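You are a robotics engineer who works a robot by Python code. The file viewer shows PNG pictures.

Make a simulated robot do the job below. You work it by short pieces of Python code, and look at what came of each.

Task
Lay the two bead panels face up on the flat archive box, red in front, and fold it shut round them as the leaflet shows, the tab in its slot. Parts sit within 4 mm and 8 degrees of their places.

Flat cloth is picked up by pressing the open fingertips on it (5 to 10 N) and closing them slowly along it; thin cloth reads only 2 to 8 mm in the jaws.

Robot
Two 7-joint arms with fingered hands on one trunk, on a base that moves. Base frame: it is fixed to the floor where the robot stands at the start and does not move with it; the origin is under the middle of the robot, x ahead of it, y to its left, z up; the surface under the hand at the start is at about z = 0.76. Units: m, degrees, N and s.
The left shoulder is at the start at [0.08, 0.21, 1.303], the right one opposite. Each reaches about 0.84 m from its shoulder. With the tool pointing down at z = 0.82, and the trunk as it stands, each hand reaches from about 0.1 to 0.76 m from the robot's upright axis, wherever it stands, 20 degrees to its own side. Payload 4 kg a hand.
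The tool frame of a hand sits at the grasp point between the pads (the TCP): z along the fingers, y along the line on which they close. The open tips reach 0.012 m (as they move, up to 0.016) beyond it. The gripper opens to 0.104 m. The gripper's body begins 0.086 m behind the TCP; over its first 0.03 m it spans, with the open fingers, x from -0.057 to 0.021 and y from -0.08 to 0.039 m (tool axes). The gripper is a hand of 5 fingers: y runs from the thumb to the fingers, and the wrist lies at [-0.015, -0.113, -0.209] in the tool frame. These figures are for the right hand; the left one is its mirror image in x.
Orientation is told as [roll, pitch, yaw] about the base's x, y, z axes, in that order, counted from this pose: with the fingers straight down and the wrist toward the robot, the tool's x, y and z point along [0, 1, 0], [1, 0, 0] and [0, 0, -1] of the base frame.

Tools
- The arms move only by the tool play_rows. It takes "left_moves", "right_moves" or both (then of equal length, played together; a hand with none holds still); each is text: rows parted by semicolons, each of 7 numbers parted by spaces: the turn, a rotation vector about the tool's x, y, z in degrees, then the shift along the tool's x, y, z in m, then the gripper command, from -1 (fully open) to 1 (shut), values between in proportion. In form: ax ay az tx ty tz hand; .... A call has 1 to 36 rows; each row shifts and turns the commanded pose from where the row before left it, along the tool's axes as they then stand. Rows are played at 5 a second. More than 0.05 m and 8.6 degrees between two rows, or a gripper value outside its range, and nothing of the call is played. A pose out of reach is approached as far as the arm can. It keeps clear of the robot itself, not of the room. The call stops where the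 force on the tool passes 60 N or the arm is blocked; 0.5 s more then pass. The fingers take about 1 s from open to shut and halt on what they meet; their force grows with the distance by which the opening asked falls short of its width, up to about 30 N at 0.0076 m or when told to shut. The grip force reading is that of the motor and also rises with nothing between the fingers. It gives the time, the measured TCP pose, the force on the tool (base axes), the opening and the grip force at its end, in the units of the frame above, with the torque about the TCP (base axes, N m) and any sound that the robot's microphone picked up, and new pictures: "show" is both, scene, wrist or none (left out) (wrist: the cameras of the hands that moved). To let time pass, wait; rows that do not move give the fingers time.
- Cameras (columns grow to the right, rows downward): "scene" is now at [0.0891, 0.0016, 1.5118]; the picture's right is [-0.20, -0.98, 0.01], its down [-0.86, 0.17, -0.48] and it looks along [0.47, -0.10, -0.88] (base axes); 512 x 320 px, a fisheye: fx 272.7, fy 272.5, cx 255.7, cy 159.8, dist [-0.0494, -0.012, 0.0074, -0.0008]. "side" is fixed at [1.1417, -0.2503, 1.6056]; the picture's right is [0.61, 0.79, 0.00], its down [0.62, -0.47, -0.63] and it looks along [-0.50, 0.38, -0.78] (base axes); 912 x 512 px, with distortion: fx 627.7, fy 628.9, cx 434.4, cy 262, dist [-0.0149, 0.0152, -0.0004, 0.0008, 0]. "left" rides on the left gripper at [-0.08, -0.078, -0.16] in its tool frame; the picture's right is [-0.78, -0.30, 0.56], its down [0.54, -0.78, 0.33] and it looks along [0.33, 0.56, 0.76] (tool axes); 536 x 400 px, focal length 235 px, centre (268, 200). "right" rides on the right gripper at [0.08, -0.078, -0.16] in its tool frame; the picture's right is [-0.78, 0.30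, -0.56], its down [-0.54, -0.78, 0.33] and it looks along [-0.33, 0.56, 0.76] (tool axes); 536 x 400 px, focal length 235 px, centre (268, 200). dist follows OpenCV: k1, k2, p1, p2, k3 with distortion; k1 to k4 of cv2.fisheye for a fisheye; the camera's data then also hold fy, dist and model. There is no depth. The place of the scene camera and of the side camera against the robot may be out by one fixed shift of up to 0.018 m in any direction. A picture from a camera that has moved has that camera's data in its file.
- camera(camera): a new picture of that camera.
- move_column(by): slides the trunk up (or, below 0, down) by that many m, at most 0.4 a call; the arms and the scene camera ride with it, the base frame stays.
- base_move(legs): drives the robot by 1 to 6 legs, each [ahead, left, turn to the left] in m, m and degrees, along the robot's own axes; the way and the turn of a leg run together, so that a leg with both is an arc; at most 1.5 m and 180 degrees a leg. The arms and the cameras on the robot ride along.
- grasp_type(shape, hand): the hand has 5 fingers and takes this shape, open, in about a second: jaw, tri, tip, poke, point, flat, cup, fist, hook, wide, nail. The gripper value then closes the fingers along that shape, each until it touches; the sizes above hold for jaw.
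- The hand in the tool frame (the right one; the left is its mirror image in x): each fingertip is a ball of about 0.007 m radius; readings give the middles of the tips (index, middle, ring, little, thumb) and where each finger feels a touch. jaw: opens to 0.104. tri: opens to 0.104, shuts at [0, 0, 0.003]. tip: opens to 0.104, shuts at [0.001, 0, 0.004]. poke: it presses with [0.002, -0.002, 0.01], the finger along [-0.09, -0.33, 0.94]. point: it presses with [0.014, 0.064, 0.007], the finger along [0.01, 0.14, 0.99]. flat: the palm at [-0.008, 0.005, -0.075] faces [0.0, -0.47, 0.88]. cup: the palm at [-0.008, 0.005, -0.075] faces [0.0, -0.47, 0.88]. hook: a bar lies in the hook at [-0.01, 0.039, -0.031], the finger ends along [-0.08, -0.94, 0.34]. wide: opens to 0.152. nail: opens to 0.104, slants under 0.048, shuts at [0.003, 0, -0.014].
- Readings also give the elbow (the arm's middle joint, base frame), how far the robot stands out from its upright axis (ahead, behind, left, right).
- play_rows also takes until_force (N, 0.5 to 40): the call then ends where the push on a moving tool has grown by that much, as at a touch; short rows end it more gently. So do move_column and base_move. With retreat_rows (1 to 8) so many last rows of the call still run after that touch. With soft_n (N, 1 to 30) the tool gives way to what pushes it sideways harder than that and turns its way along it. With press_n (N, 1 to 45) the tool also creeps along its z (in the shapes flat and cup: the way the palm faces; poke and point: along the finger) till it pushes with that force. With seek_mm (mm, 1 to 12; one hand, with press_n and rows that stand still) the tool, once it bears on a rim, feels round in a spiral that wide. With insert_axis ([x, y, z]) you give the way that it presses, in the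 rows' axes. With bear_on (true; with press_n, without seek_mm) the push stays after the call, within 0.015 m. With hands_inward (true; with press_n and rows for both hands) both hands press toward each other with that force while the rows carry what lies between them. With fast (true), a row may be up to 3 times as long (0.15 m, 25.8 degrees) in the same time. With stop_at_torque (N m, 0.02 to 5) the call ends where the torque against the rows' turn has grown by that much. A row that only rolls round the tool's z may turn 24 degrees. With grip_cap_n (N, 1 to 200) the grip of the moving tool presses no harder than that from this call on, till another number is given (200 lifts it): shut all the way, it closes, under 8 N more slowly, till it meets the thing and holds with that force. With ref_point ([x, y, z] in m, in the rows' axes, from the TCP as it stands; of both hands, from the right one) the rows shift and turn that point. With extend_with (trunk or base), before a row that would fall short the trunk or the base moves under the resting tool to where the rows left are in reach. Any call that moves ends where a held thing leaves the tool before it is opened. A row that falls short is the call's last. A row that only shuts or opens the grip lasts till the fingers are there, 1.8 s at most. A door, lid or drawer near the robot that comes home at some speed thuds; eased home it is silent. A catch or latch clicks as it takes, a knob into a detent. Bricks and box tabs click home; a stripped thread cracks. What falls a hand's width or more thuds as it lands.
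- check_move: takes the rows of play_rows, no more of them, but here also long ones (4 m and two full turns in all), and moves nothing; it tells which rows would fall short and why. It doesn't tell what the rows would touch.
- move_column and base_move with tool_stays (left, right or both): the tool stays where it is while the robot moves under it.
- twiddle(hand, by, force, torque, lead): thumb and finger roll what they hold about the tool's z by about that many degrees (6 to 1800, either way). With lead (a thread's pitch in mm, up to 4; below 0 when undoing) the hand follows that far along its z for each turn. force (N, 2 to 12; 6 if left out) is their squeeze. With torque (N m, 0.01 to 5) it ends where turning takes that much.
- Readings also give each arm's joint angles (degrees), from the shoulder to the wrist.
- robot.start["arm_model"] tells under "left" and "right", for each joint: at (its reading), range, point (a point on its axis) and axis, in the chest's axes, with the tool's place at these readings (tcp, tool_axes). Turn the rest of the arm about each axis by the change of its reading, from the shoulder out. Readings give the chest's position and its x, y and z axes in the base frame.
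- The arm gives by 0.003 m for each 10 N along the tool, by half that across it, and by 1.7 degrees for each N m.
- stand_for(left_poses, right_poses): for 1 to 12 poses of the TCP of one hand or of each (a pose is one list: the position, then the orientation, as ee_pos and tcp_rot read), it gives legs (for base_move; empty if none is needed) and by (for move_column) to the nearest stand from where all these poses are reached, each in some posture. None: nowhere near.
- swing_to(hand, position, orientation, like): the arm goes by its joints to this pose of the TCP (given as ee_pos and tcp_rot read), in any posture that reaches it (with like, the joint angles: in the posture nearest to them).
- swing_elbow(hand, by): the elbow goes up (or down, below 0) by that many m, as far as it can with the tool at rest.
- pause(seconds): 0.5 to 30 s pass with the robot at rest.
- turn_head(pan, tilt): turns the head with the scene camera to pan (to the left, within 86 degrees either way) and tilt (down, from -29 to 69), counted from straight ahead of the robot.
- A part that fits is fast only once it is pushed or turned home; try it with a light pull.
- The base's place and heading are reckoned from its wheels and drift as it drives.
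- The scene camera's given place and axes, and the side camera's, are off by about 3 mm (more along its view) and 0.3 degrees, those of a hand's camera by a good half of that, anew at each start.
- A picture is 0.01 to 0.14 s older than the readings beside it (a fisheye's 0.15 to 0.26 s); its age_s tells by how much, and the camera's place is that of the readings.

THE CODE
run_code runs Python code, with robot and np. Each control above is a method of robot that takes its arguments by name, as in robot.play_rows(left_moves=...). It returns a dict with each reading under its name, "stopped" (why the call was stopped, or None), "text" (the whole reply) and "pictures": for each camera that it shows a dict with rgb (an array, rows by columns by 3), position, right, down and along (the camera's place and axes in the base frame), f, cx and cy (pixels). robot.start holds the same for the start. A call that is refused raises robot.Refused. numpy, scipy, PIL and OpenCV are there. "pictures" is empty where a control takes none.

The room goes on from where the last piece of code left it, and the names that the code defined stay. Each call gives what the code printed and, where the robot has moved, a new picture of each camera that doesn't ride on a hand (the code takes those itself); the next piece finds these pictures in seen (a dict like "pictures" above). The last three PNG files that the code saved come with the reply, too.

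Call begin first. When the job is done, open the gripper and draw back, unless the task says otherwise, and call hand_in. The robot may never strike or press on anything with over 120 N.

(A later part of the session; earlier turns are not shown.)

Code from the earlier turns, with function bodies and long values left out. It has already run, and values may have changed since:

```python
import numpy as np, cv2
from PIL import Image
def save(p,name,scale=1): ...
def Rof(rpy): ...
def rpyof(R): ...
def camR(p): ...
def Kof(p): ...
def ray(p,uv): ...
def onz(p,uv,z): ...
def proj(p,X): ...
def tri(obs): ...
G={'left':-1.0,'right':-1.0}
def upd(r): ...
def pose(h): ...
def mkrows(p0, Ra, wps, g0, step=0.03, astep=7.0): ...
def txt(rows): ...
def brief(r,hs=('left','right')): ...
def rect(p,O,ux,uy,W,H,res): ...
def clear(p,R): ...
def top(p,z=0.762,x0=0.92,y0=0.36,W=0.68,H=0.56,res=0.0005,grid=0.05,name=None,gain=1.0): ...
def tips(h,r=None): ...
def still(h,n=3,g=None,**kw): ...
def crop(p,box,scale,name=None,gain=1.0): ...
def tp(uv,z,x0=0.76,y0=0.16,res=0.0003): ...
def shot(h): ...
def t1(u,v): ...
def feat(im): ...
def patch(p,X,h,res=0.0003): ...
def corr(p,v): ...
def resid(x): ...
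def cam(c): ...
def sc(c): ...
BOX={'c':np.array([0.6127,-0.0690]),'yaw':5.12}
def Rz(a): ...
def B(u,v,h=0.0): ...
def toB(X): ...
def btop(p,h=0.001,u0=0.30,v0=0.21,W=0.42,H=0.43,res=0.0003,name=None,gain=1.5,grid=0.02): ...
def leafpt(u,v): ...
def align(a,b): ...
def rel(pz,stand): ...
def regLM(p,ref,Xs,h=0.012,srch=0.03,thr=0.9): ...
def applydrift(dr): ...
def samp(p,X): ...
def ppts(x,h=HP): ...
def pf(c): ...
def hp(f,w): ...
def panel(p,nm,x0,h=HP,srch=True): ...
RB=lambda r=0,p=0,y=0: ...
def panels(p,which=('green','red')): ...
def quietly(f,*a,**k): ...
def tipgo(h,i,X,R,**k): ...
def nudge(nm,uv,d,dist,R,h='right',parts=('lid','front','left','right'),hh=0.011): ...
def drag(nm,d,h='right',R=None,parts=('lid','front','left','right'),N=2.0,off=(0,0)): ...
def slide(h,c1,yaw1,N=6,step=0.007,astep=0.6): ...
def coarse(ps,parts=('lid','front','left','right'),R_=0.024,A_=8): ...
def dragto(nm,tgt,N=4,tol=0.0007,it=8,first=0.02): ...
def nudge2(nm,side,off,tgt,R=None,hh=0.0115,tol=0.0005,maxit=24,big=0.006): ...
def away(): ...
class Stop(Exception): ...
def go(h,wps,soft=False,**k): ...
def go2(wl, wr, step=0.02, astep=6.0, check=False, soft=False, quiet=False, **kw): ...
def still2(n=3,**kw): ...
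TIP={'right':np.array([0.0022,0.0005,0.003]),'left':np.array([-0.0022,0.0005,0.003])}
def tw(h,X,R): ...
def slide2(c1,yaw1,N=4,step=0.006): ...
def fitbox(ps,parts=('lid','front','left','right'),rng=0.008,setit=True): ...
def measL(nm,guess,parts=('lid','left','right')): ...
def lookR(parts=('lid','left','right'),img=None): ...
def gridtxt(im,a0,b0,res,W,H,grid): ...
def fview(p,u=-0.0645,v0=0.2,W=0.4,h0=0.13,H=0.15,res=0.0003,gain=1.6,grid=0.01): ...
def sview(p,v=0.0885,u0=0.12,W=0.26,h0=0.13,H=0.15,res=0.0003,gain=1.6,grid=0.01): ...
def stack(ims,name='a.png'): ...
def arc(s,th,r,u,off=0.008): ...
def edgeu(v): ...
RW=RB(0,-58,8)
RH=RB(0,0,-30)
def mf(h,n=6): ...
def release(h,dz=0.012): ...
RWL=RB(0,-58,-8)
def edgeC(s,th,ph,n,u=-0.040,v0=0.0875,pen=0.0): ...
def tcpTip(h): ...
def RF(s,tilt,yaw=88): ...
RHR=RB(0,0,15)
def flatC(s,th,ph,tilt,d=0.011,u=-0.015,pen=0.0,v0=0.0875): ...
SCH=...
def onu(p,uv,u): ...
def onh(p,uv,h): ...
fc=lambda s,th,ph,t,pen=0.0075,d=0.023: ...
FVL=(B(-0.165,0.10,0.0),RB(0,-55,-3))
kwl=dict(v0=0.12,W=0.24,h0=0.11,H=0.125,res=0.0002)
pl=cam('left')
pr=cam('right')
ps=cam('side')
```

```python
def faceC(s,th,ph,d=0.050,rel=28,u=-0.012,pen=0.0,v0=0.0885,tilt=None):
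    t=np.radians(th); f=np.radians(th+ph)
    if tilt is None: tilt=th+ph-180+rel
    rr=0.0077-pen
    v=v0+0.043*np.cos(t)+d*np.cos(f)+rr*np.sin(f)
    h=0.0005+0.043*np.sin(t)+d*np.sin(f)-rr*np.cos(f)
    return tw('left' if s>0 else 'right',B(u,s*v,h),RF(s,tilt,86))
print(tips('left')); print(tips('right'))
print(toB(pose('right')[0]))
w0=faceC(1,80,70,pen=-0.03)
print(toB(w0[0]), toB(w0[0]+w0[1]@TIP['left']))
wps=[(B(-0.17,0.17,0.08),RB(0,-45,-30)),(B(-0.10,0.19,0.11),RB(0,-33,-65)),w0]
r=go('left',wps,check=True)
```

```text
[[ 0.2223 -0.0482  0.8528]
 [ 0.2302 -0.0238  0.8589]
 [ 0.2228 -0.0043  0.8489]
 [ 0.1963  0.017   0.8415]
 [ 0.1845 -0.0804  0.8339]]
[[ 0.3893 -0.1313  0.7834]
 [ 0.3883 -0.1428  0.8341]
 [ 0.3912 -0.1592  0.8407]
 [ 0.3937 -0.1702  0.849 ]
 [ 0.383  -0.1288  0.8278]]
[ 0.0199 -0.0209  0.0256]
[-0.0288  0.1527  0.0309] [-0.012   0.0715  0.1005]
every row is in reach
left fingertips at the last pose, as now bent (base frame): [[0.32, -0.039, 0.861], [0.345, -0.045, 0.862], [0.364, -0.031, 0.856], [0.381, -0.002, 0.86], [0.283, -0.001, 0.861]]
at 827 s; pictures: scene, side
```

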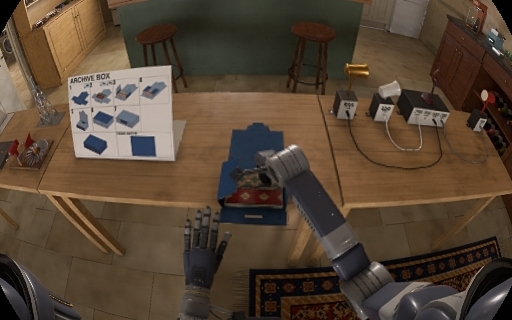

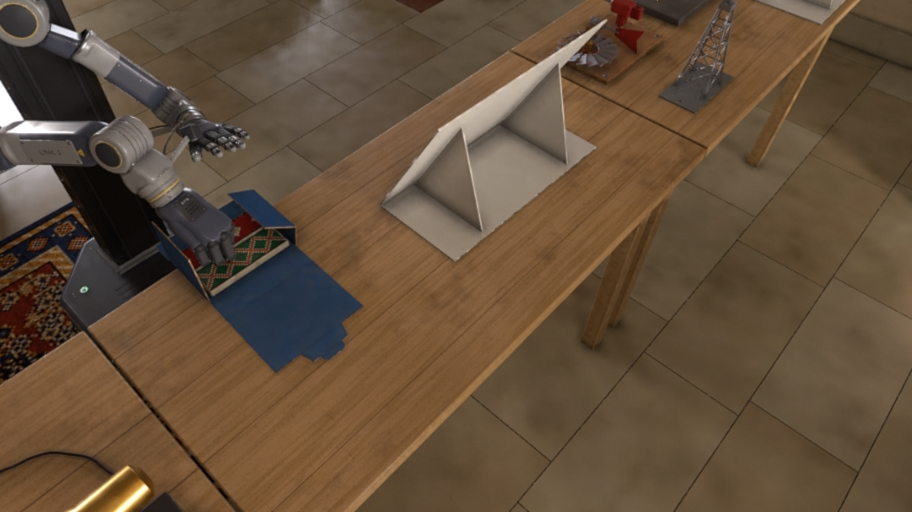

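```python
def ang(p,cr,tp,ucr=-0.0645,utp=-0.056,s=1):
    a=onu(p,np.array(cr,float),ucr); b=onu(p,np.array(tp,float),utp)
    return a,b
print(ang(pr,(26,186.5),(134,235.5))); print(ang(pr,(206,97.5),(265.5,128),0.0645,0.056))
go('left',wps,quiet=True)
r=go('left',[faceC(1,80,70,pen=0.008)],step=0.004,until_force=1.2)
print('tip',toB(tcpTip('left')), [np.round(toB(t),4) for t in tips('left')[:3]])
pr=cam('right'); save(pr,'r.png',2)
```

```text
(array([-0.0645,  0.0854,  0.0745]), array([-0.056 ,  0.0461,  0.0887]))
(array([0.0645, 0.0965, 0.0471]), array([0.056 , 0.0461, 0.0783]))
t 833.6 stopped: None
  left [0.3194, 0.015, 0.7578] [0.2, -30.0, -78.2] F [-0.1, 0.1, 0.4] M [-0.03, -0.02, -0.01] w 0.0003 gf 0.1
  >> right_still pressing with: 13
  >> right_touch: [[0.0051, 0.0065, 0.0106], -, -, -, -]
  >> left joints allow a turn about the tool's z of: [30.0, -260.0]
  >> stops so far: 1
tip [-0.3516  0.219  -0.6945] [array([-0.0365,  0.064 ,  0.0665]), array([-0.0122,  0.054 ,  0.068 ]), array([0.0089, 0.0658, 0.0616])]
at 834 s; pictures: scene, side, r.png
```

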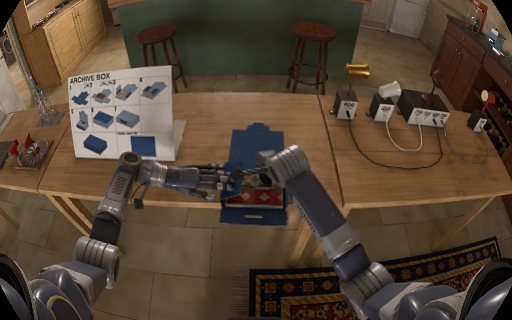

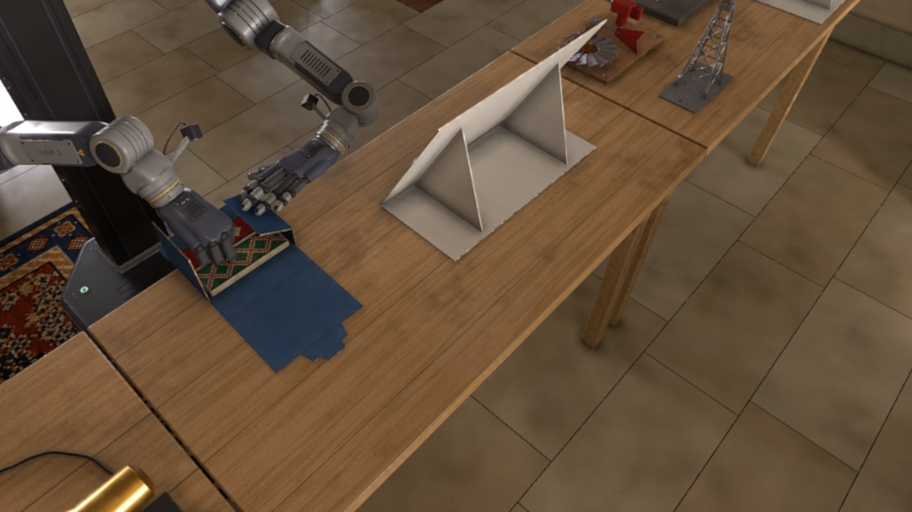

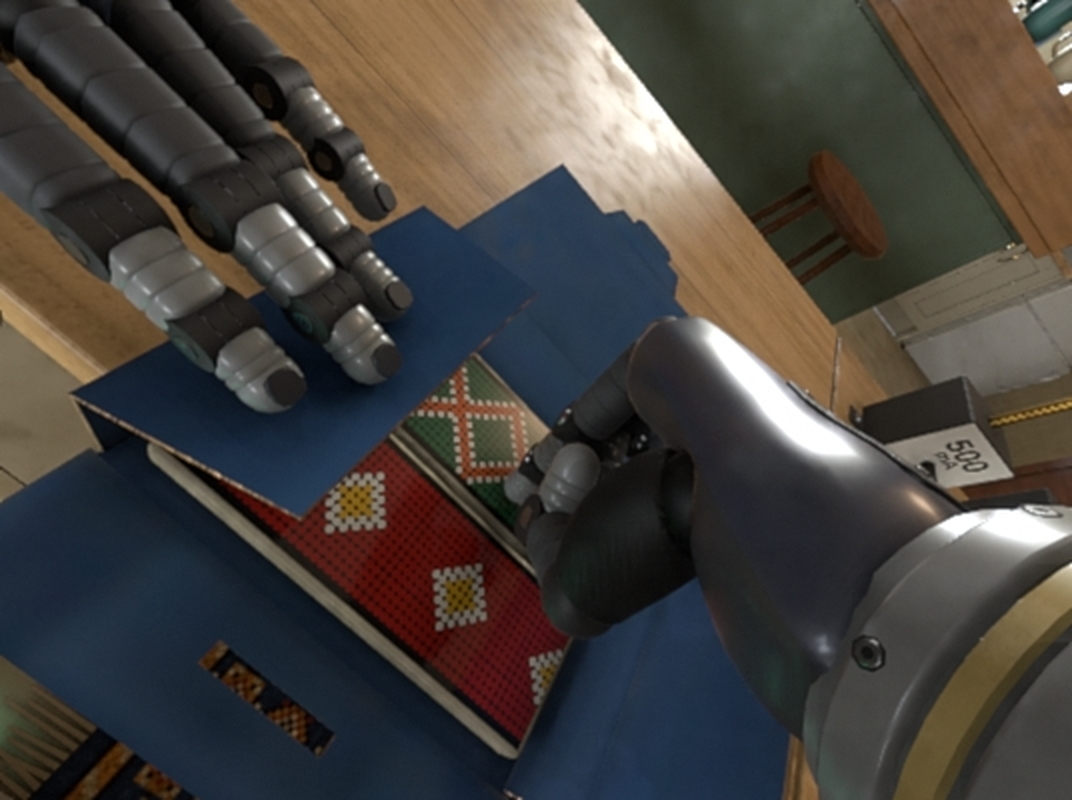

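```python
from scipy.optimize import least_squares
def sidepts(s,th,ph,v0=0.0885):
    t=np.radians(th); f=np.radians(th+ph)
    c=np.array([v0+0.043*np.cos(t),0.0005+0.043*np.sin(t)]); e=c+0.0605*np.array([np.cos(f),np.sin(f)])
    return dict(bn=B(-0.0645,s*v0,0.0005),bf=B(0.0645,s*v0,0.0005),cn=B(-0.0645,s*c[0],c[1]),cf=B(0.0645,s*c[0],c[1]),tn=B(-0.056,s*e[0],e[1]),tf=B(0.056,s*e[0],e[1]))
def fitside(p,s,obs,sc=2,x0=(85,80),off=None):
    def res(x):
        P=sidepts(s,x[0],x[1]); o=np.array([x[2],x[3],x[4]]) if off is None else off
        r=[(np.array(proj(p,P[k]+o)).ravel()[:2]-np.array(v)/sc) for k,v in obs.items()]
        return np.concatenate(r+[np.array(x[2:5])*300])
    q=least_squares(res,[x0[0],x0[1],0,0,0],x_scale=[1,1,.001,.001,.001])
    print('theta %.1f phi %.1f'%tuple(q.x[:2]),'off',np.round(q.x[2:]*1000,1),'rms %.2f'%np.sqrt(np.mean(q.fun**2)))
    return q.x
fitside(pr,1,dict(bn=(102,452),cn=(52,373),cf=(412,195),tn=(268,471),tf=(531,256)))
fitside(pr,1,dict(bn=(102,452),cn=(71,393),cf=(424,206),tn=(301,517),tf=(535,293)))
print(tcpTip('left'),TIP['left'])
```

```text
theta 78.8 phi 69.3 off [3.5 2.1 0.8] rms 0.87
theta 86.9 phi 72.7 off [3.2 1.8 1. ] rms 0.57
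[-0.0121  0.0536  0.0665] [ 0.0111  0.106  -0.0192]
at 834 s; pictures: none, as the robot has not moved
```

```python
for th,ph in [(88,80),(89,90),(89,98),(88,106)]:
    r=go('left',[faceC(1,th,ph,d=0.044,pen=-0.001)],step=0.004,astep=3,quiet=True,until_force=8)
    print(th,ph,np.round(mf('left',4),2),[np.round(toB(t),4) for t in tips('left')[:3]])
pr=cam('right'); save(pr,'r.png',2)
```

```text
Traceback (most recent call last):
  File "code92", line 3, in <module>
    print(th,ph,np.round(mf('left',4),2),[np.round(toB(t),4) for t in tips('left')[:3]])
                ~~~~~~~~^^^^^^^^^^^^^^^^
numpy._core._exceptions._UFuncNoLoopError: ufunc 'multiply' did not contain a loop with signature matching types (dtype('<U36'), dtype('float64')) -> None
at 836 s; pictures: scene, side
```

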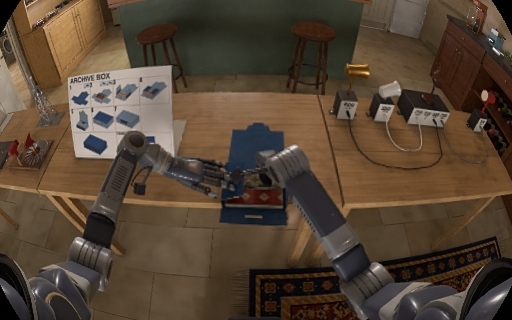

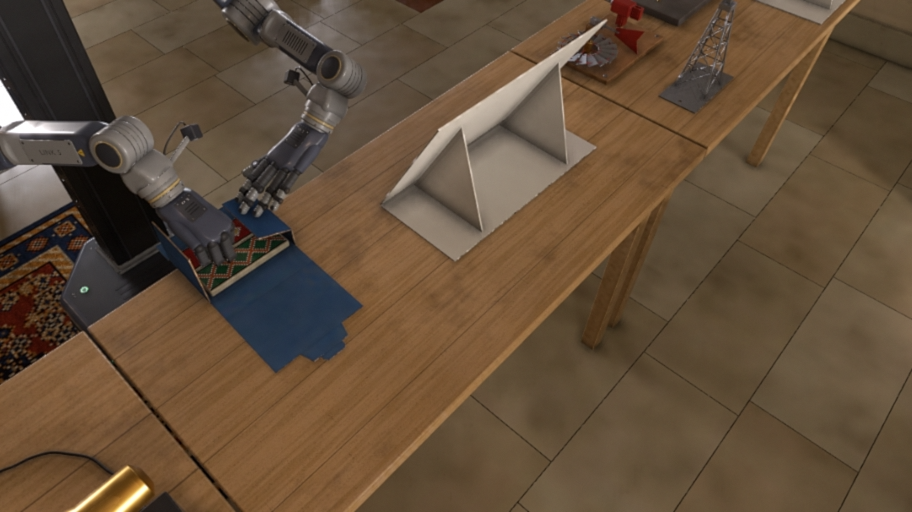

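```python
for th,ph in [(89,90),(89,98),(88,106)]:
    r=go('left',[faceC(1,th,ph,d=0.044,pen=-0.001)],step=0.004,astep=3,quiet=True,until_force=8)
    print(th,ph,mf('left',4),[np.round(toB(t),4) for t in tips('left')[:3]])
pr=cam('right'); save(pr,'r.png',2)
```

```text
89 90 ['left_mean force: [0.12, 0.02, 0.63]'] [array([-0.0378,  0.0538,  0.0579]), array([-0.014 ,  0.0443,  0.0528]), array([0.0074, 0.0583, 0.0526])]
89 98 ['left_mean force: [0.15, -0.24, 0.94]'] [array([-0.0365,  0.0526,  0.0541]), array([-0.014 ,  0.0447,  0.0488]), array([0.0087, 0.0575, 0.0494])]
88 106 ['left_mean force: [0.09, -0.62, 1.04]'] [array([-0.0351,  0.052 ,  0.0497]), array([-0.0107,  0.0459,  0.041 ]), array([0.0094, 0.0581, 0.0438])]
at 844 s; pictures: scene, side, r.png
```

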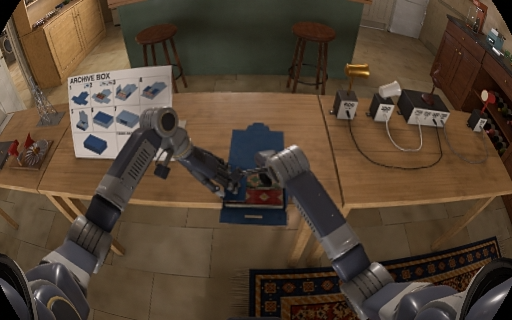

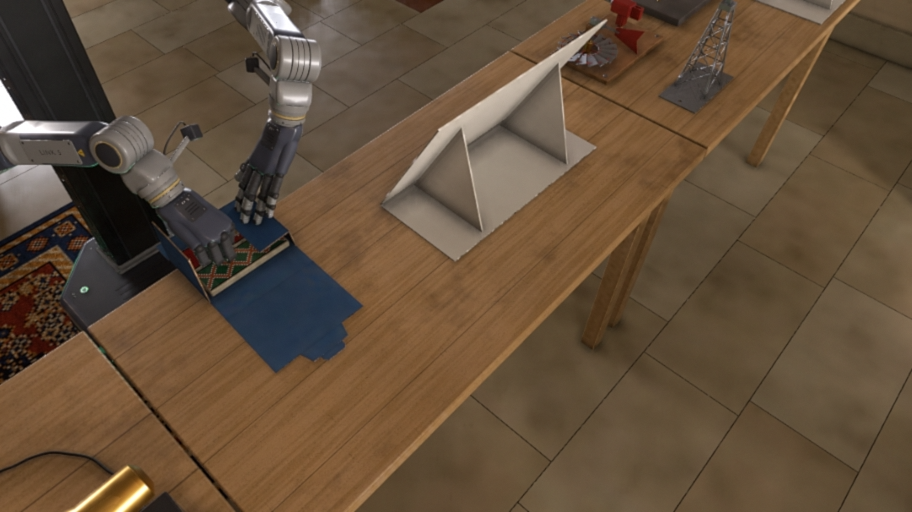

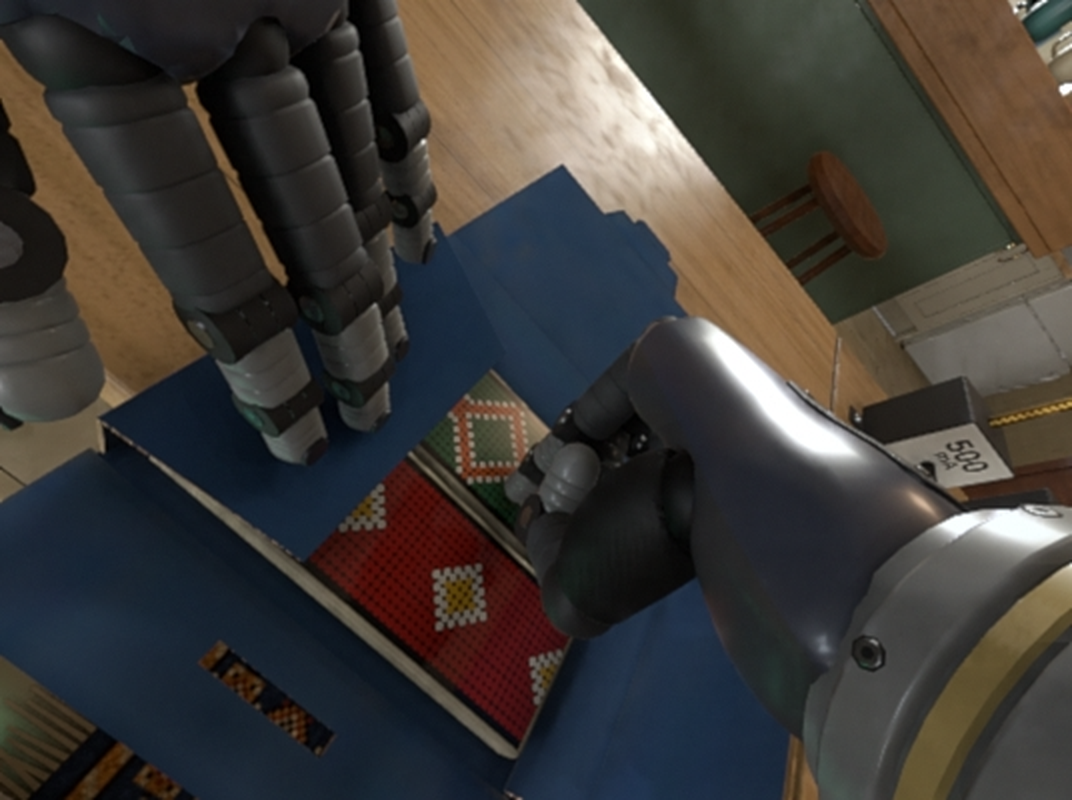

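```python
fitside(pr,1,dict(bn=(102,452),cn=(100,420),cf=(440,228),tn=(305,561),tf=(503,357)))
```

```text
theta 98.8 phi 97.3 off [3.1 1.8 1. ] rms 1.00
at 844 s; pictures: none, as the robot has not moved
```

```python
for th,ph,d in [(88,107,0.036),(87,109,0.028),(87,118,0.028)]:
    r=go('left',[faceC(1,th,ph,d=d,pen=0.0)],step=0.003,astep=3,quiet=True,until_force=8)
    print(th,ph,mf('left',4),[np.round(toB(t),4) for t in tips('left')[:3]])
pr=cam('right'); save(pr,'r.png',2)
```

```text
88 107 ['left_mean force: [0.12, -0.71, 0.97]'] [array([-0.0361,  0.0606,  0.0493]), array([-0.0127,  0.0516,  0.0416]), array([0.0097, 0.0625, 0.0468])]
87 109 ['left_mean force: [0.41, -0.58, 1.4]'] [array([-0.0357,  0.0683,  0.0537]), array([-0.0123,  0.0614,  0.0439]), array([0.0101, 0.07  , 0.0519])]
87 118 ['left_mean force: [0.14, -1.25, 1.22]'] [array([-0.0368,  0.0676,  0.0493]), array([-0.0125,  0.0619,  0.039 ]), array([0.0089, 0.0696, 0.0477])]
at 852 s; pictures: scene, side, r.png
```

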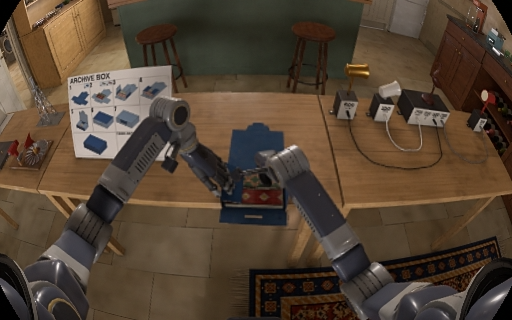

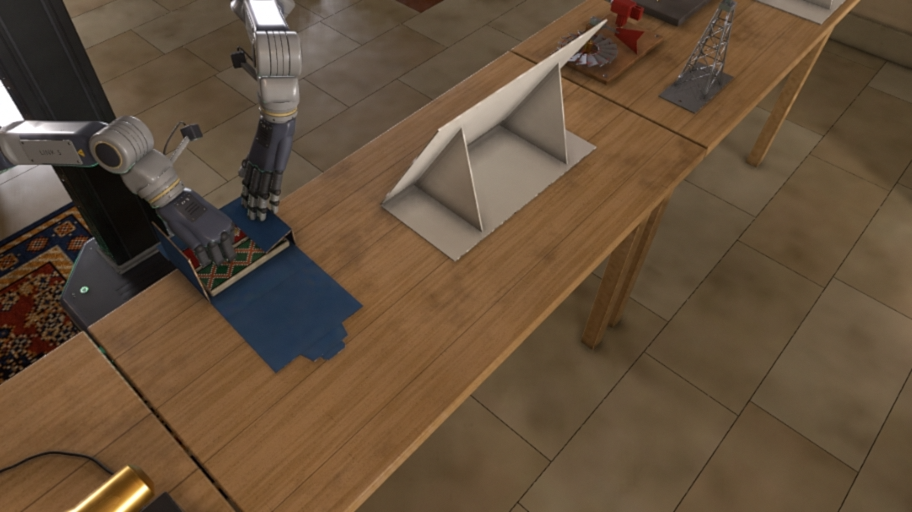

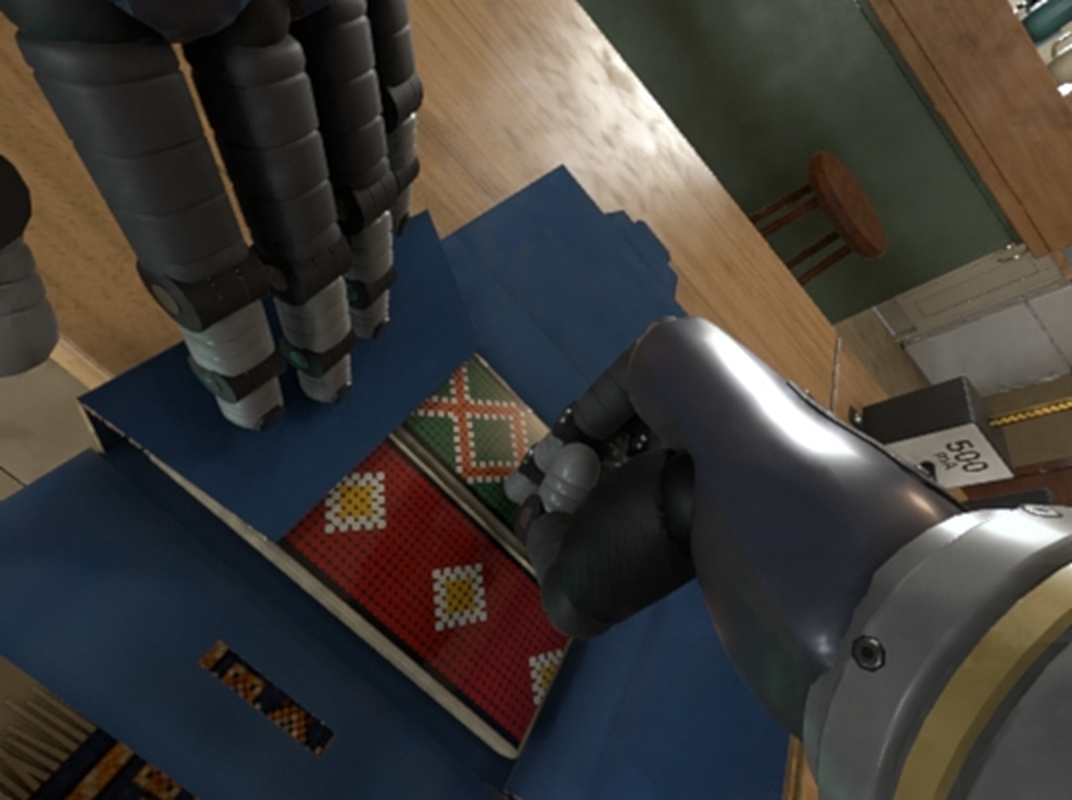

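```python
fitside(pr,1,dict(bn=(102,452),cn=(79,400),cf=(428,211),tn=(277,543),tf=(478,350)))
X,R=pose('left')
go('left',[(X+np.array([0,0.004,0.02]),R),(X+np.array([0,0.01,0.05]),R)],step=0.005,quiet=True)
pr=cam('right'); save(pr,'r.png',2)
```

```text
theta 90.4 phi 114.9 off [3.2 1.8 1.2] rms 0.73
at 855 s; pictures: scene, side, r.png
```

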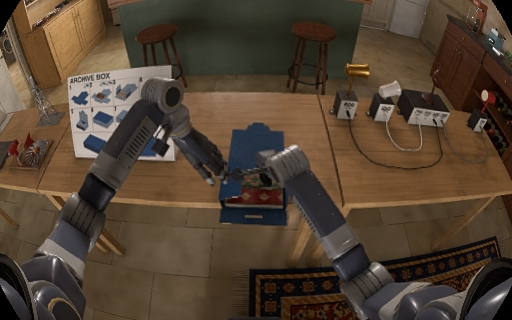

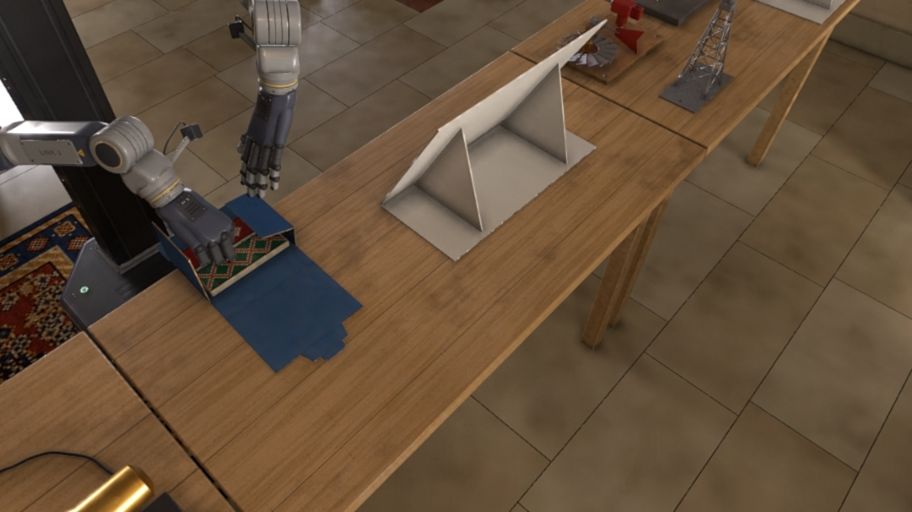

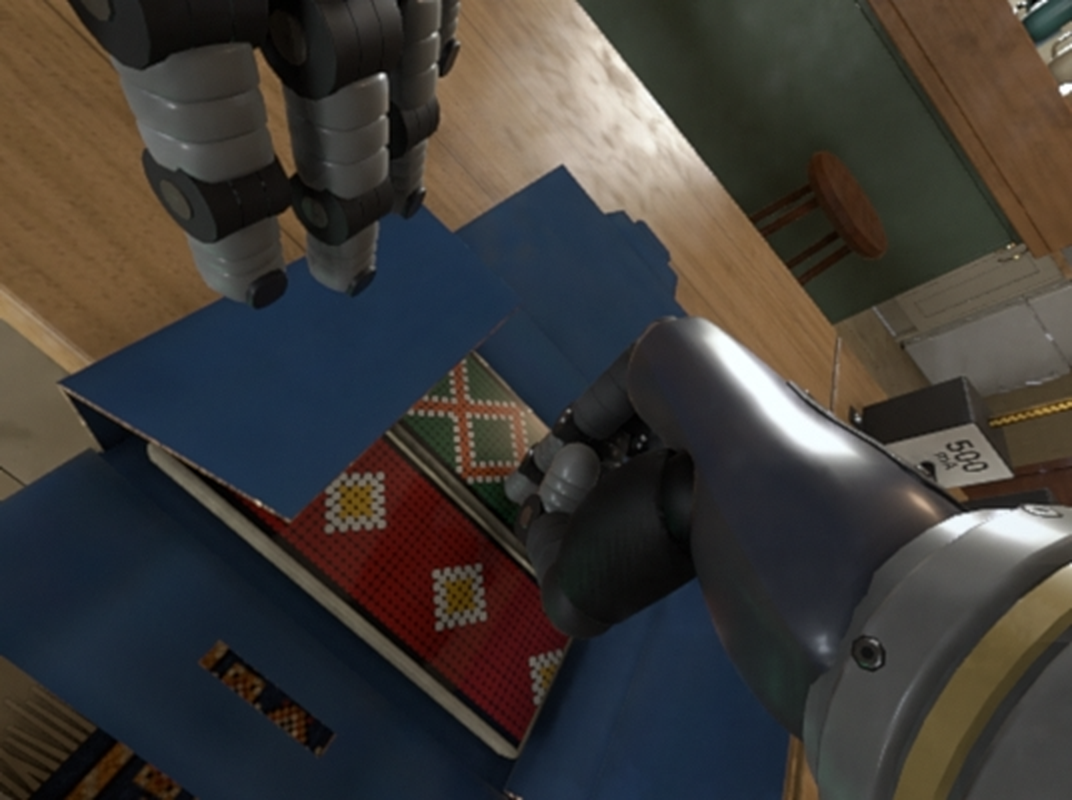

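```python
fitside(pr,1,dict(bn=(102,452),cn=(58,383),tn=(290,521),tf=(519,302)))
```

```text
theta 81.9 phi 86.2 off [3.3 2.  0.5] rms 0.58
at 855 s; pictures: none, as the robot has not moved
```

```python
go('left',[faceC(1,82,86,d=0.024,pen=-0.008,tilt=40)],step=0.006,astep=4,quiet=True)
for th,ph,d,tl in [(84,100,0.023,45),(84,112,0.023,50),(84,122.5,0.023,55)]:
    r=go('left',[faceC(1,th,ph,d=d,pen=0.0005,tilt=tl)],step=0.003,astep=3,quiet=True,until_force=8)
print(mf('left',4),[np.round(toB(t),4) for t in tips('left')[:3]])
pr=cam('right'); save(pr,'r.png',2)
X,R=pose('left')
go('left',[(X+np.array([0,0.004,0.02]),R),(X+np.array([0,0.03,0.04]),R)],step=0.005,quiet=True)
pr2=cam('right'); save(pr2,'r2.png',2)
```

```text
['left_mean force: [0.35, -1.01, 2.31]'] [array([-0.036 ,  0.0737,  0.0489]), array([-0.0129,  0.0685,  0.0389]), array([0.0097, 0.0759, 0.0471])]
at 864 s; pictures: scene, side, r.png, r2.png
```

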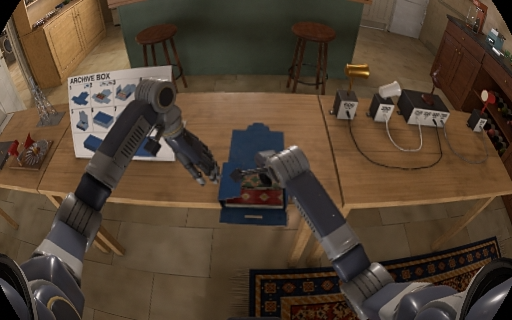

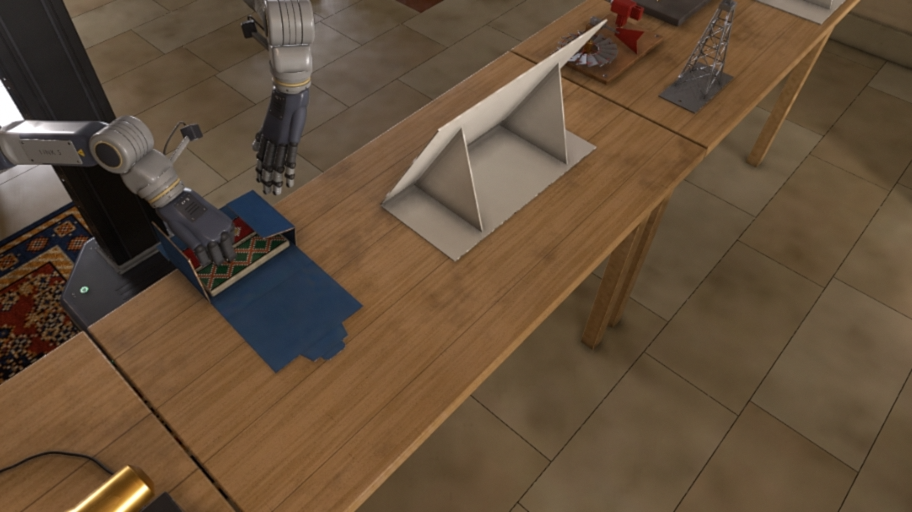

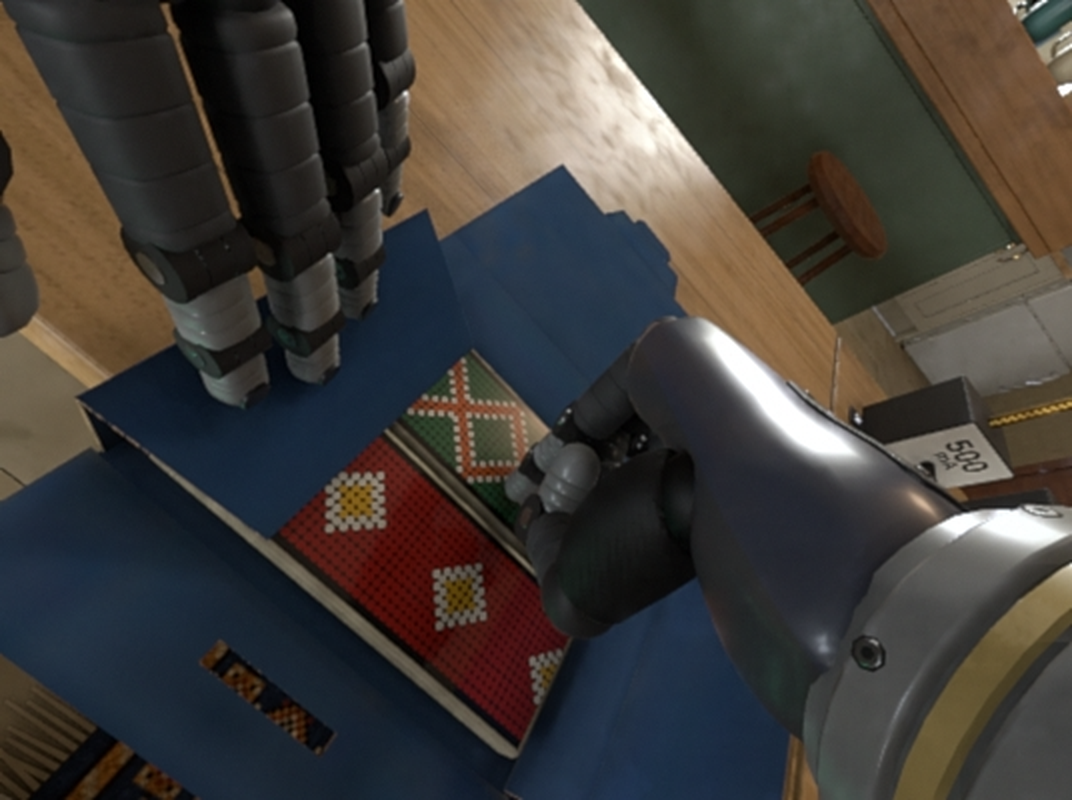

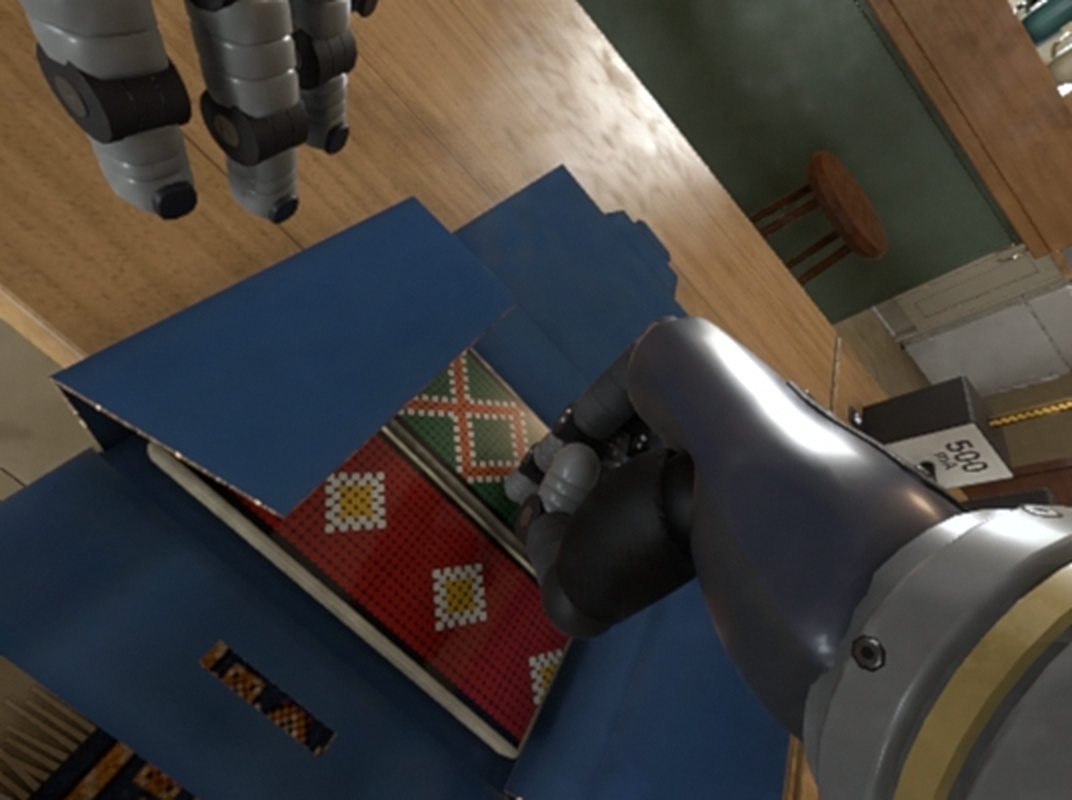

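```python
fitside(pr,1,dict(bn=(102,452),cn=(77,398),cf=(427,209),tn=(271,538),tf=(473,345)))
fitside(pr2,1,dict(bn=(102,452),cn=(52,377),cf=(414,196),tn=(284,517),tf=(516,303)))
```

```text
theta 89.2 phi 118.6 off [3.4 1.8 1.5] rms 0.61
theta 79.5 phi 90.4 off [3.4 1.8 1.2] rms 0.63
at 864 s; pictures: none, as the robot has not moved
```

```python
def wallC(s,th,r=0.031,u=-0.008,tilt=45,off=0.008):
    return tw('left' if s>0 else 'right',arc(s,th,r,u,off),RF(s,tilt,86))
go('left',[wallC(1,75,r=0.06,off=0.02),wallC(1,78,off=0.016)],step=0.006,astep=4,quiet=True,until_force=4)
for th in [85,95,105,112,118]:
    r=go('left',[wallC(1,th)],step=0.003,astep=3,quiet=True,until_force=6)
    if th>100: print(th,mf('left',4),np.round(toB(tips('left')[1]),4))
pr=cam('right'); save(pr,'r.png',2)
```

```text
105 ['left_mean force: [-0.31, 1.1, 0.3]'] [-0.0084  0.0873  0.0324]
112 ['left_mean force: [-0.19, 1.4, 0.44]'] [-0.0099  0.0853  0.0311]
118 ['left_mean force: [-1.54, 6.16, 2.95]'] [-0.0082  0.0851  0.0336]
at 876 s; pictures: scene, side, r.png
```

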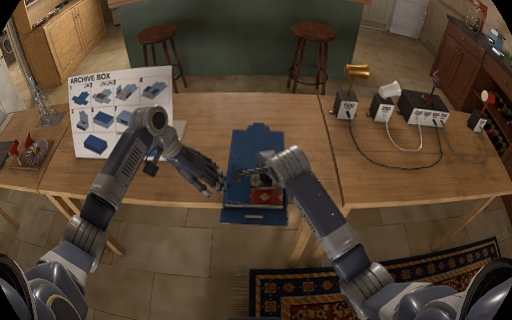

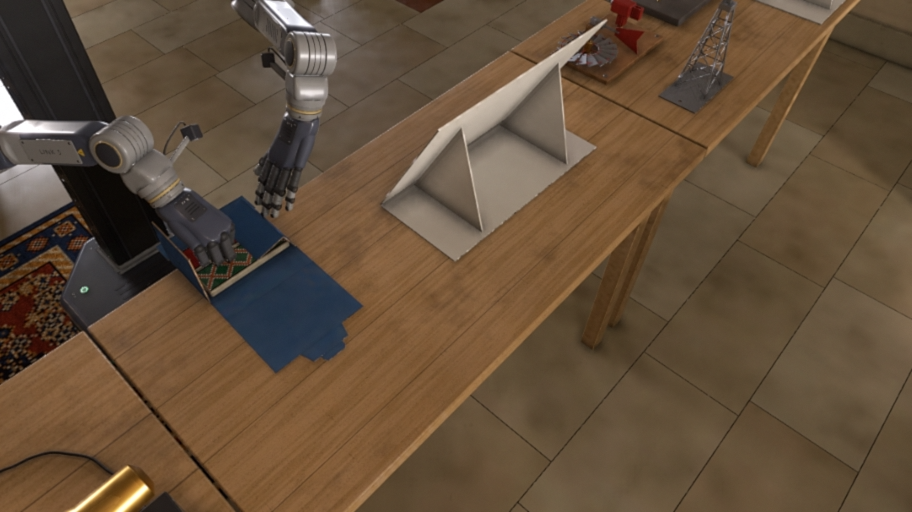

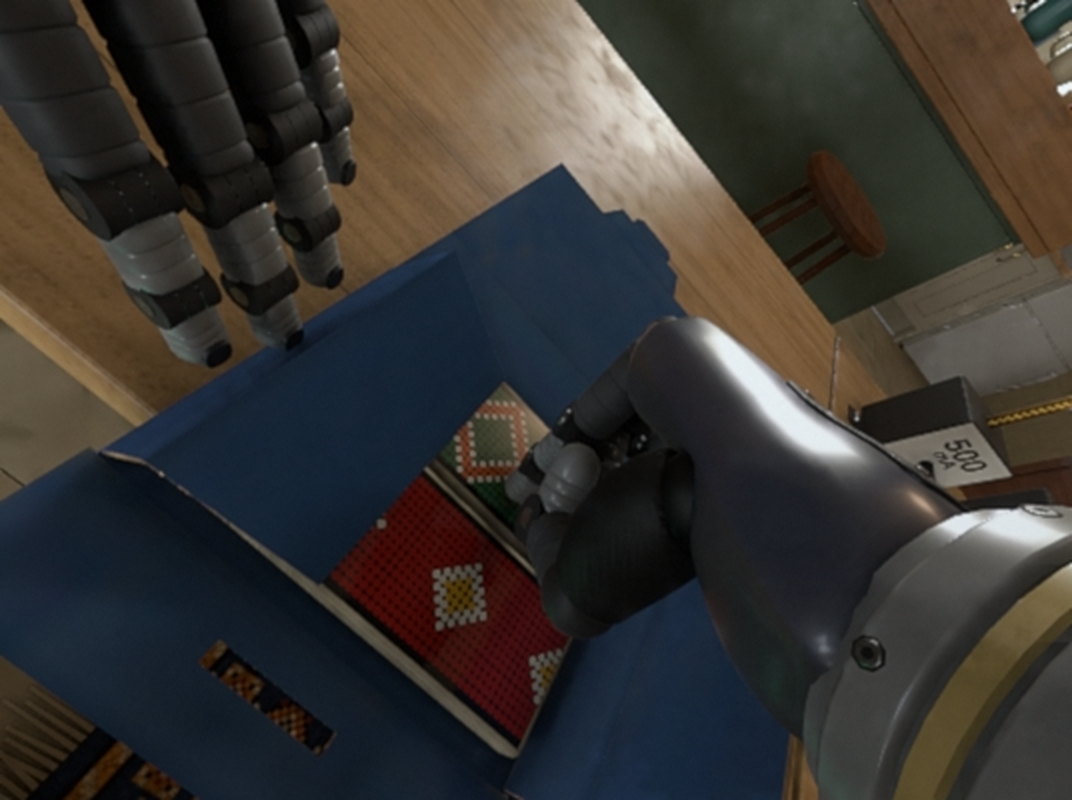

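```python
fitside(pr,1,dict(bn=(102,452),cn=(136,460),cf=(455,251),tn=(322,583),tf=(508,377)))
go('left',[wallC(1,100),wallC(1,85),wallC(1,78,off=0.018)],step=0.003,astep=3,quiet=True)
pr2=cam('right'); save(pr2,'r2.png',2)
```

```text
theta 113.6 phi 87.4 off [2.  1.4 1.4] rms 0.79
at 878 s; pictures: scene, side, r2.png
```

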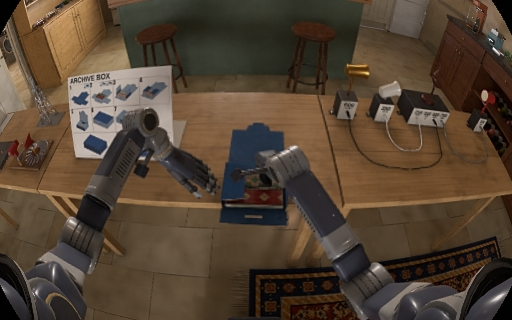

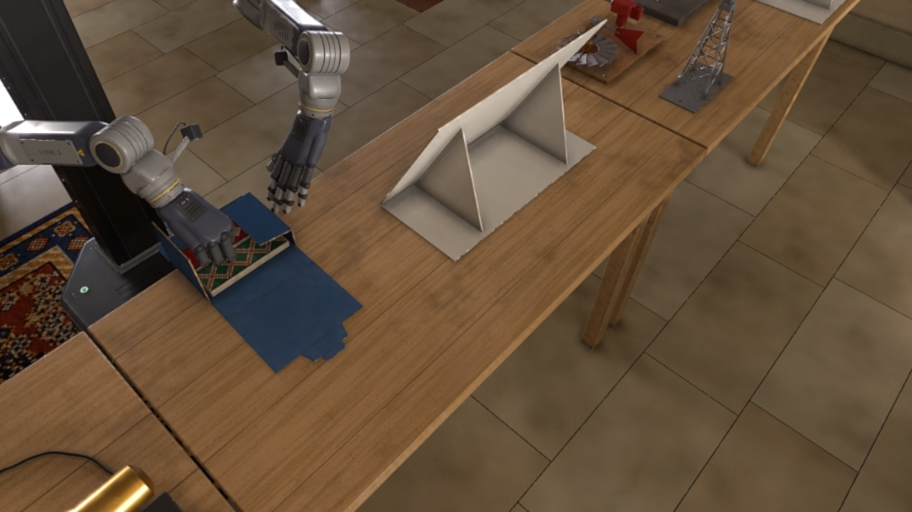

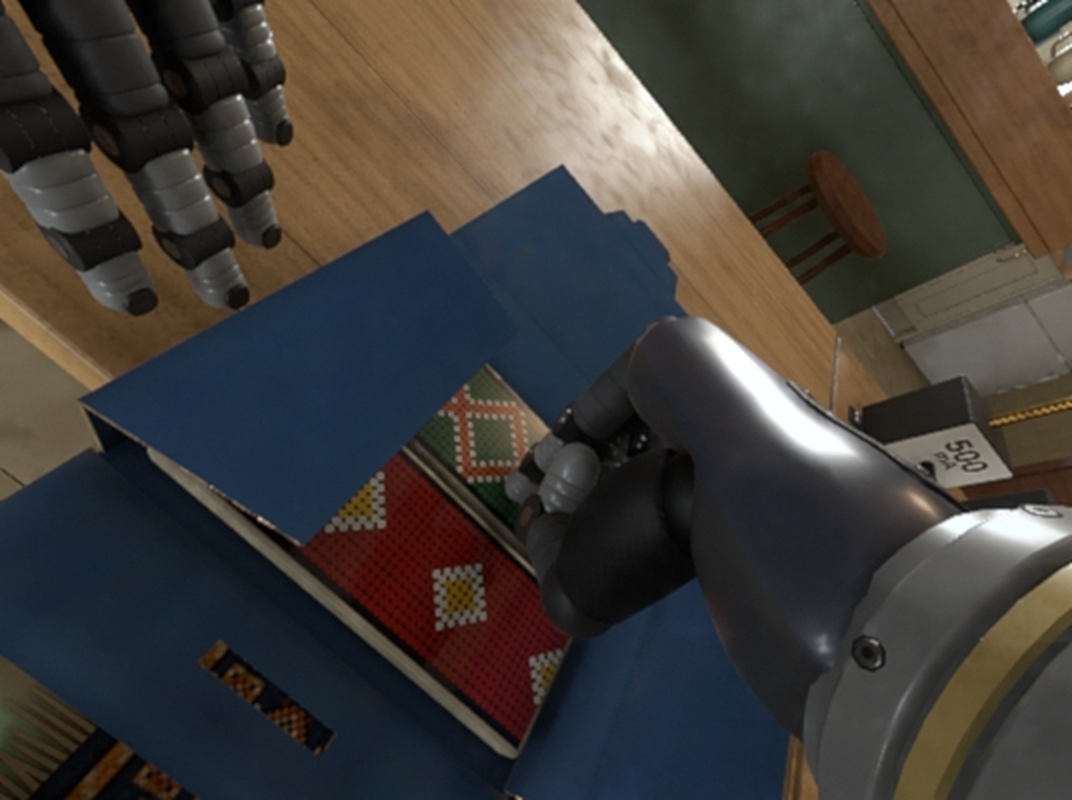

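```python
fitside(pr2,1,dict(bn=(102,452),cn=(80,399),cf=(428,210),tn=(303,545),tf=(517,333)))
go('left',[wallC(1,78,r=0.09,off=0.03,tilt=25),(B(-0.10,0.19,0.11),RB(0,-33,-65)),(B(-0.17,0.17,0.08),RB(0,-45,-30)),FVL],quiet=True)
pl=cam('left'); im=fview(pl); print(type(im)); stack([im],'a.png')
```

```text
theta 90.0 phi 92.0 off [3.5 1.4 1.7] rms 0.69
<class 'numpy.ndarray'>
at 884 s; pictures: scene, side, a.png
```

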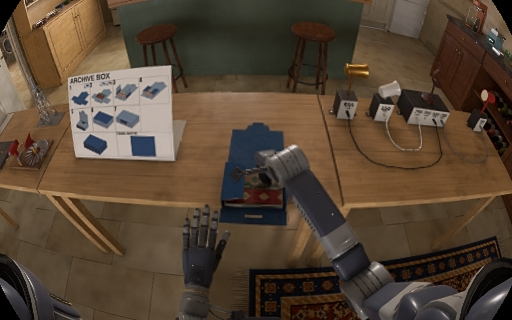

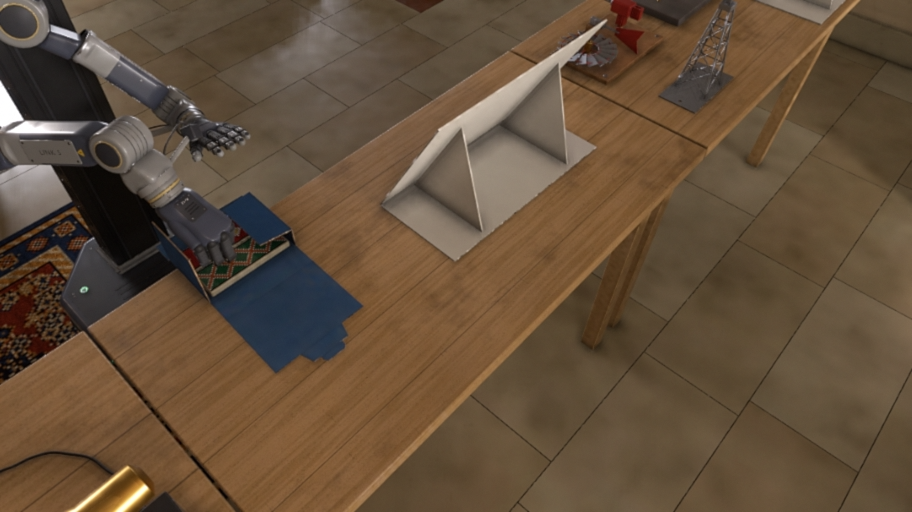

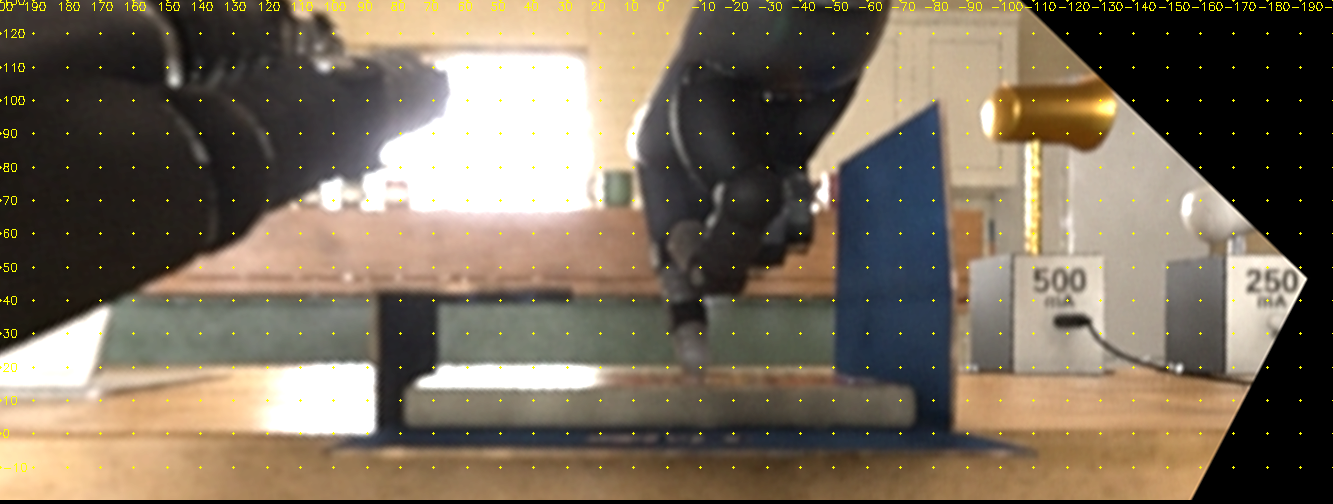

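```python
release('right')
X,R=pose('right')
go('right',[(X+np.array([0,0,0.12]),R),(B(-0.06,-0.16,0.17),RB(0,-10,45))],quiet=True)
upd(robot.grasp_type(shape='flat',hand='right'))
upd(robot.grasp_type(shape='poke',hand='left'))
TIP['left']=np.array([-0.0022,0.0005,0.003]); TIP['right']=np.array([-0.0111,0.106,-0.0192])
X,R=pose('right'); print('right tips tool',np.round((tips('right')-X)@R,4))
X,R=pose('left'); print('left tips tool',np.round((tips('left')-X)@R,4))
wl=[(B(-0.165,0.10,0.09),RB(0,-40,-10)),(B(-0.05,0.04,0.14),RB(0,-10,-15)),tw('left',B(0.019,0.014,0.10),RB(0,0,-15))]
go('left',wl,check=True)
wr=[fc(-1,84,0,0,pen=-0.04)]
print(toB(wr[0][0]))
go('right',[(B(-0.04,-0.2,0.14),RB(0,-22,75))]+wr,check=True)
```

```text
right tips tool [[ 0.0123  0.0966 -0.0239]
 [-0.0115  0.106  -0.0186]
 [-0.032   0.0963 -0.0238]
 [-0.0543  0.0718 -0.0309]
 [ 0.0411  0.0559 -0.0464]]
left tips tool [[-0.0013  0.0068  0.0045]
 [ 0.0085 -0.0028 -0.0447]
 [ 0.0246 -0.0082 -0.0487]
 [ 0.038  -0.0085 -0.0556]
 [-0.0111  0.0025 -0.0395]]
left hand would fall short: row 10, 11 (row 10: joint 1 at its end (1 is at the shoulder); short by 0.023 m and 3.0 degrees; another posture of the arm reaches the last pose; with extend_with the robot looks for a place from which the rows are in reach)
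left fingertips at the last pose, as now bent (base frame): [[0.388, -0.099, 0.86], [0.38, -0.088, 0.91], [0.377, -0.071, 0.914], [0.379, -0.058, 0.921], [0.382, -0.108, 0.904]]
[-0.032  -0.1604  0.084 ]
every row is in reach
right fingertips at the last pose, as now bent (base frame): [[0.34, -0.206, 0.911], [0.362, -0.193, 0.911], [0.384, -0.202, 0.911], [0.407, -0.225, 0.905], [0.314, -0.254, 0.913]]
at 890 s; pictures: scene, side
```

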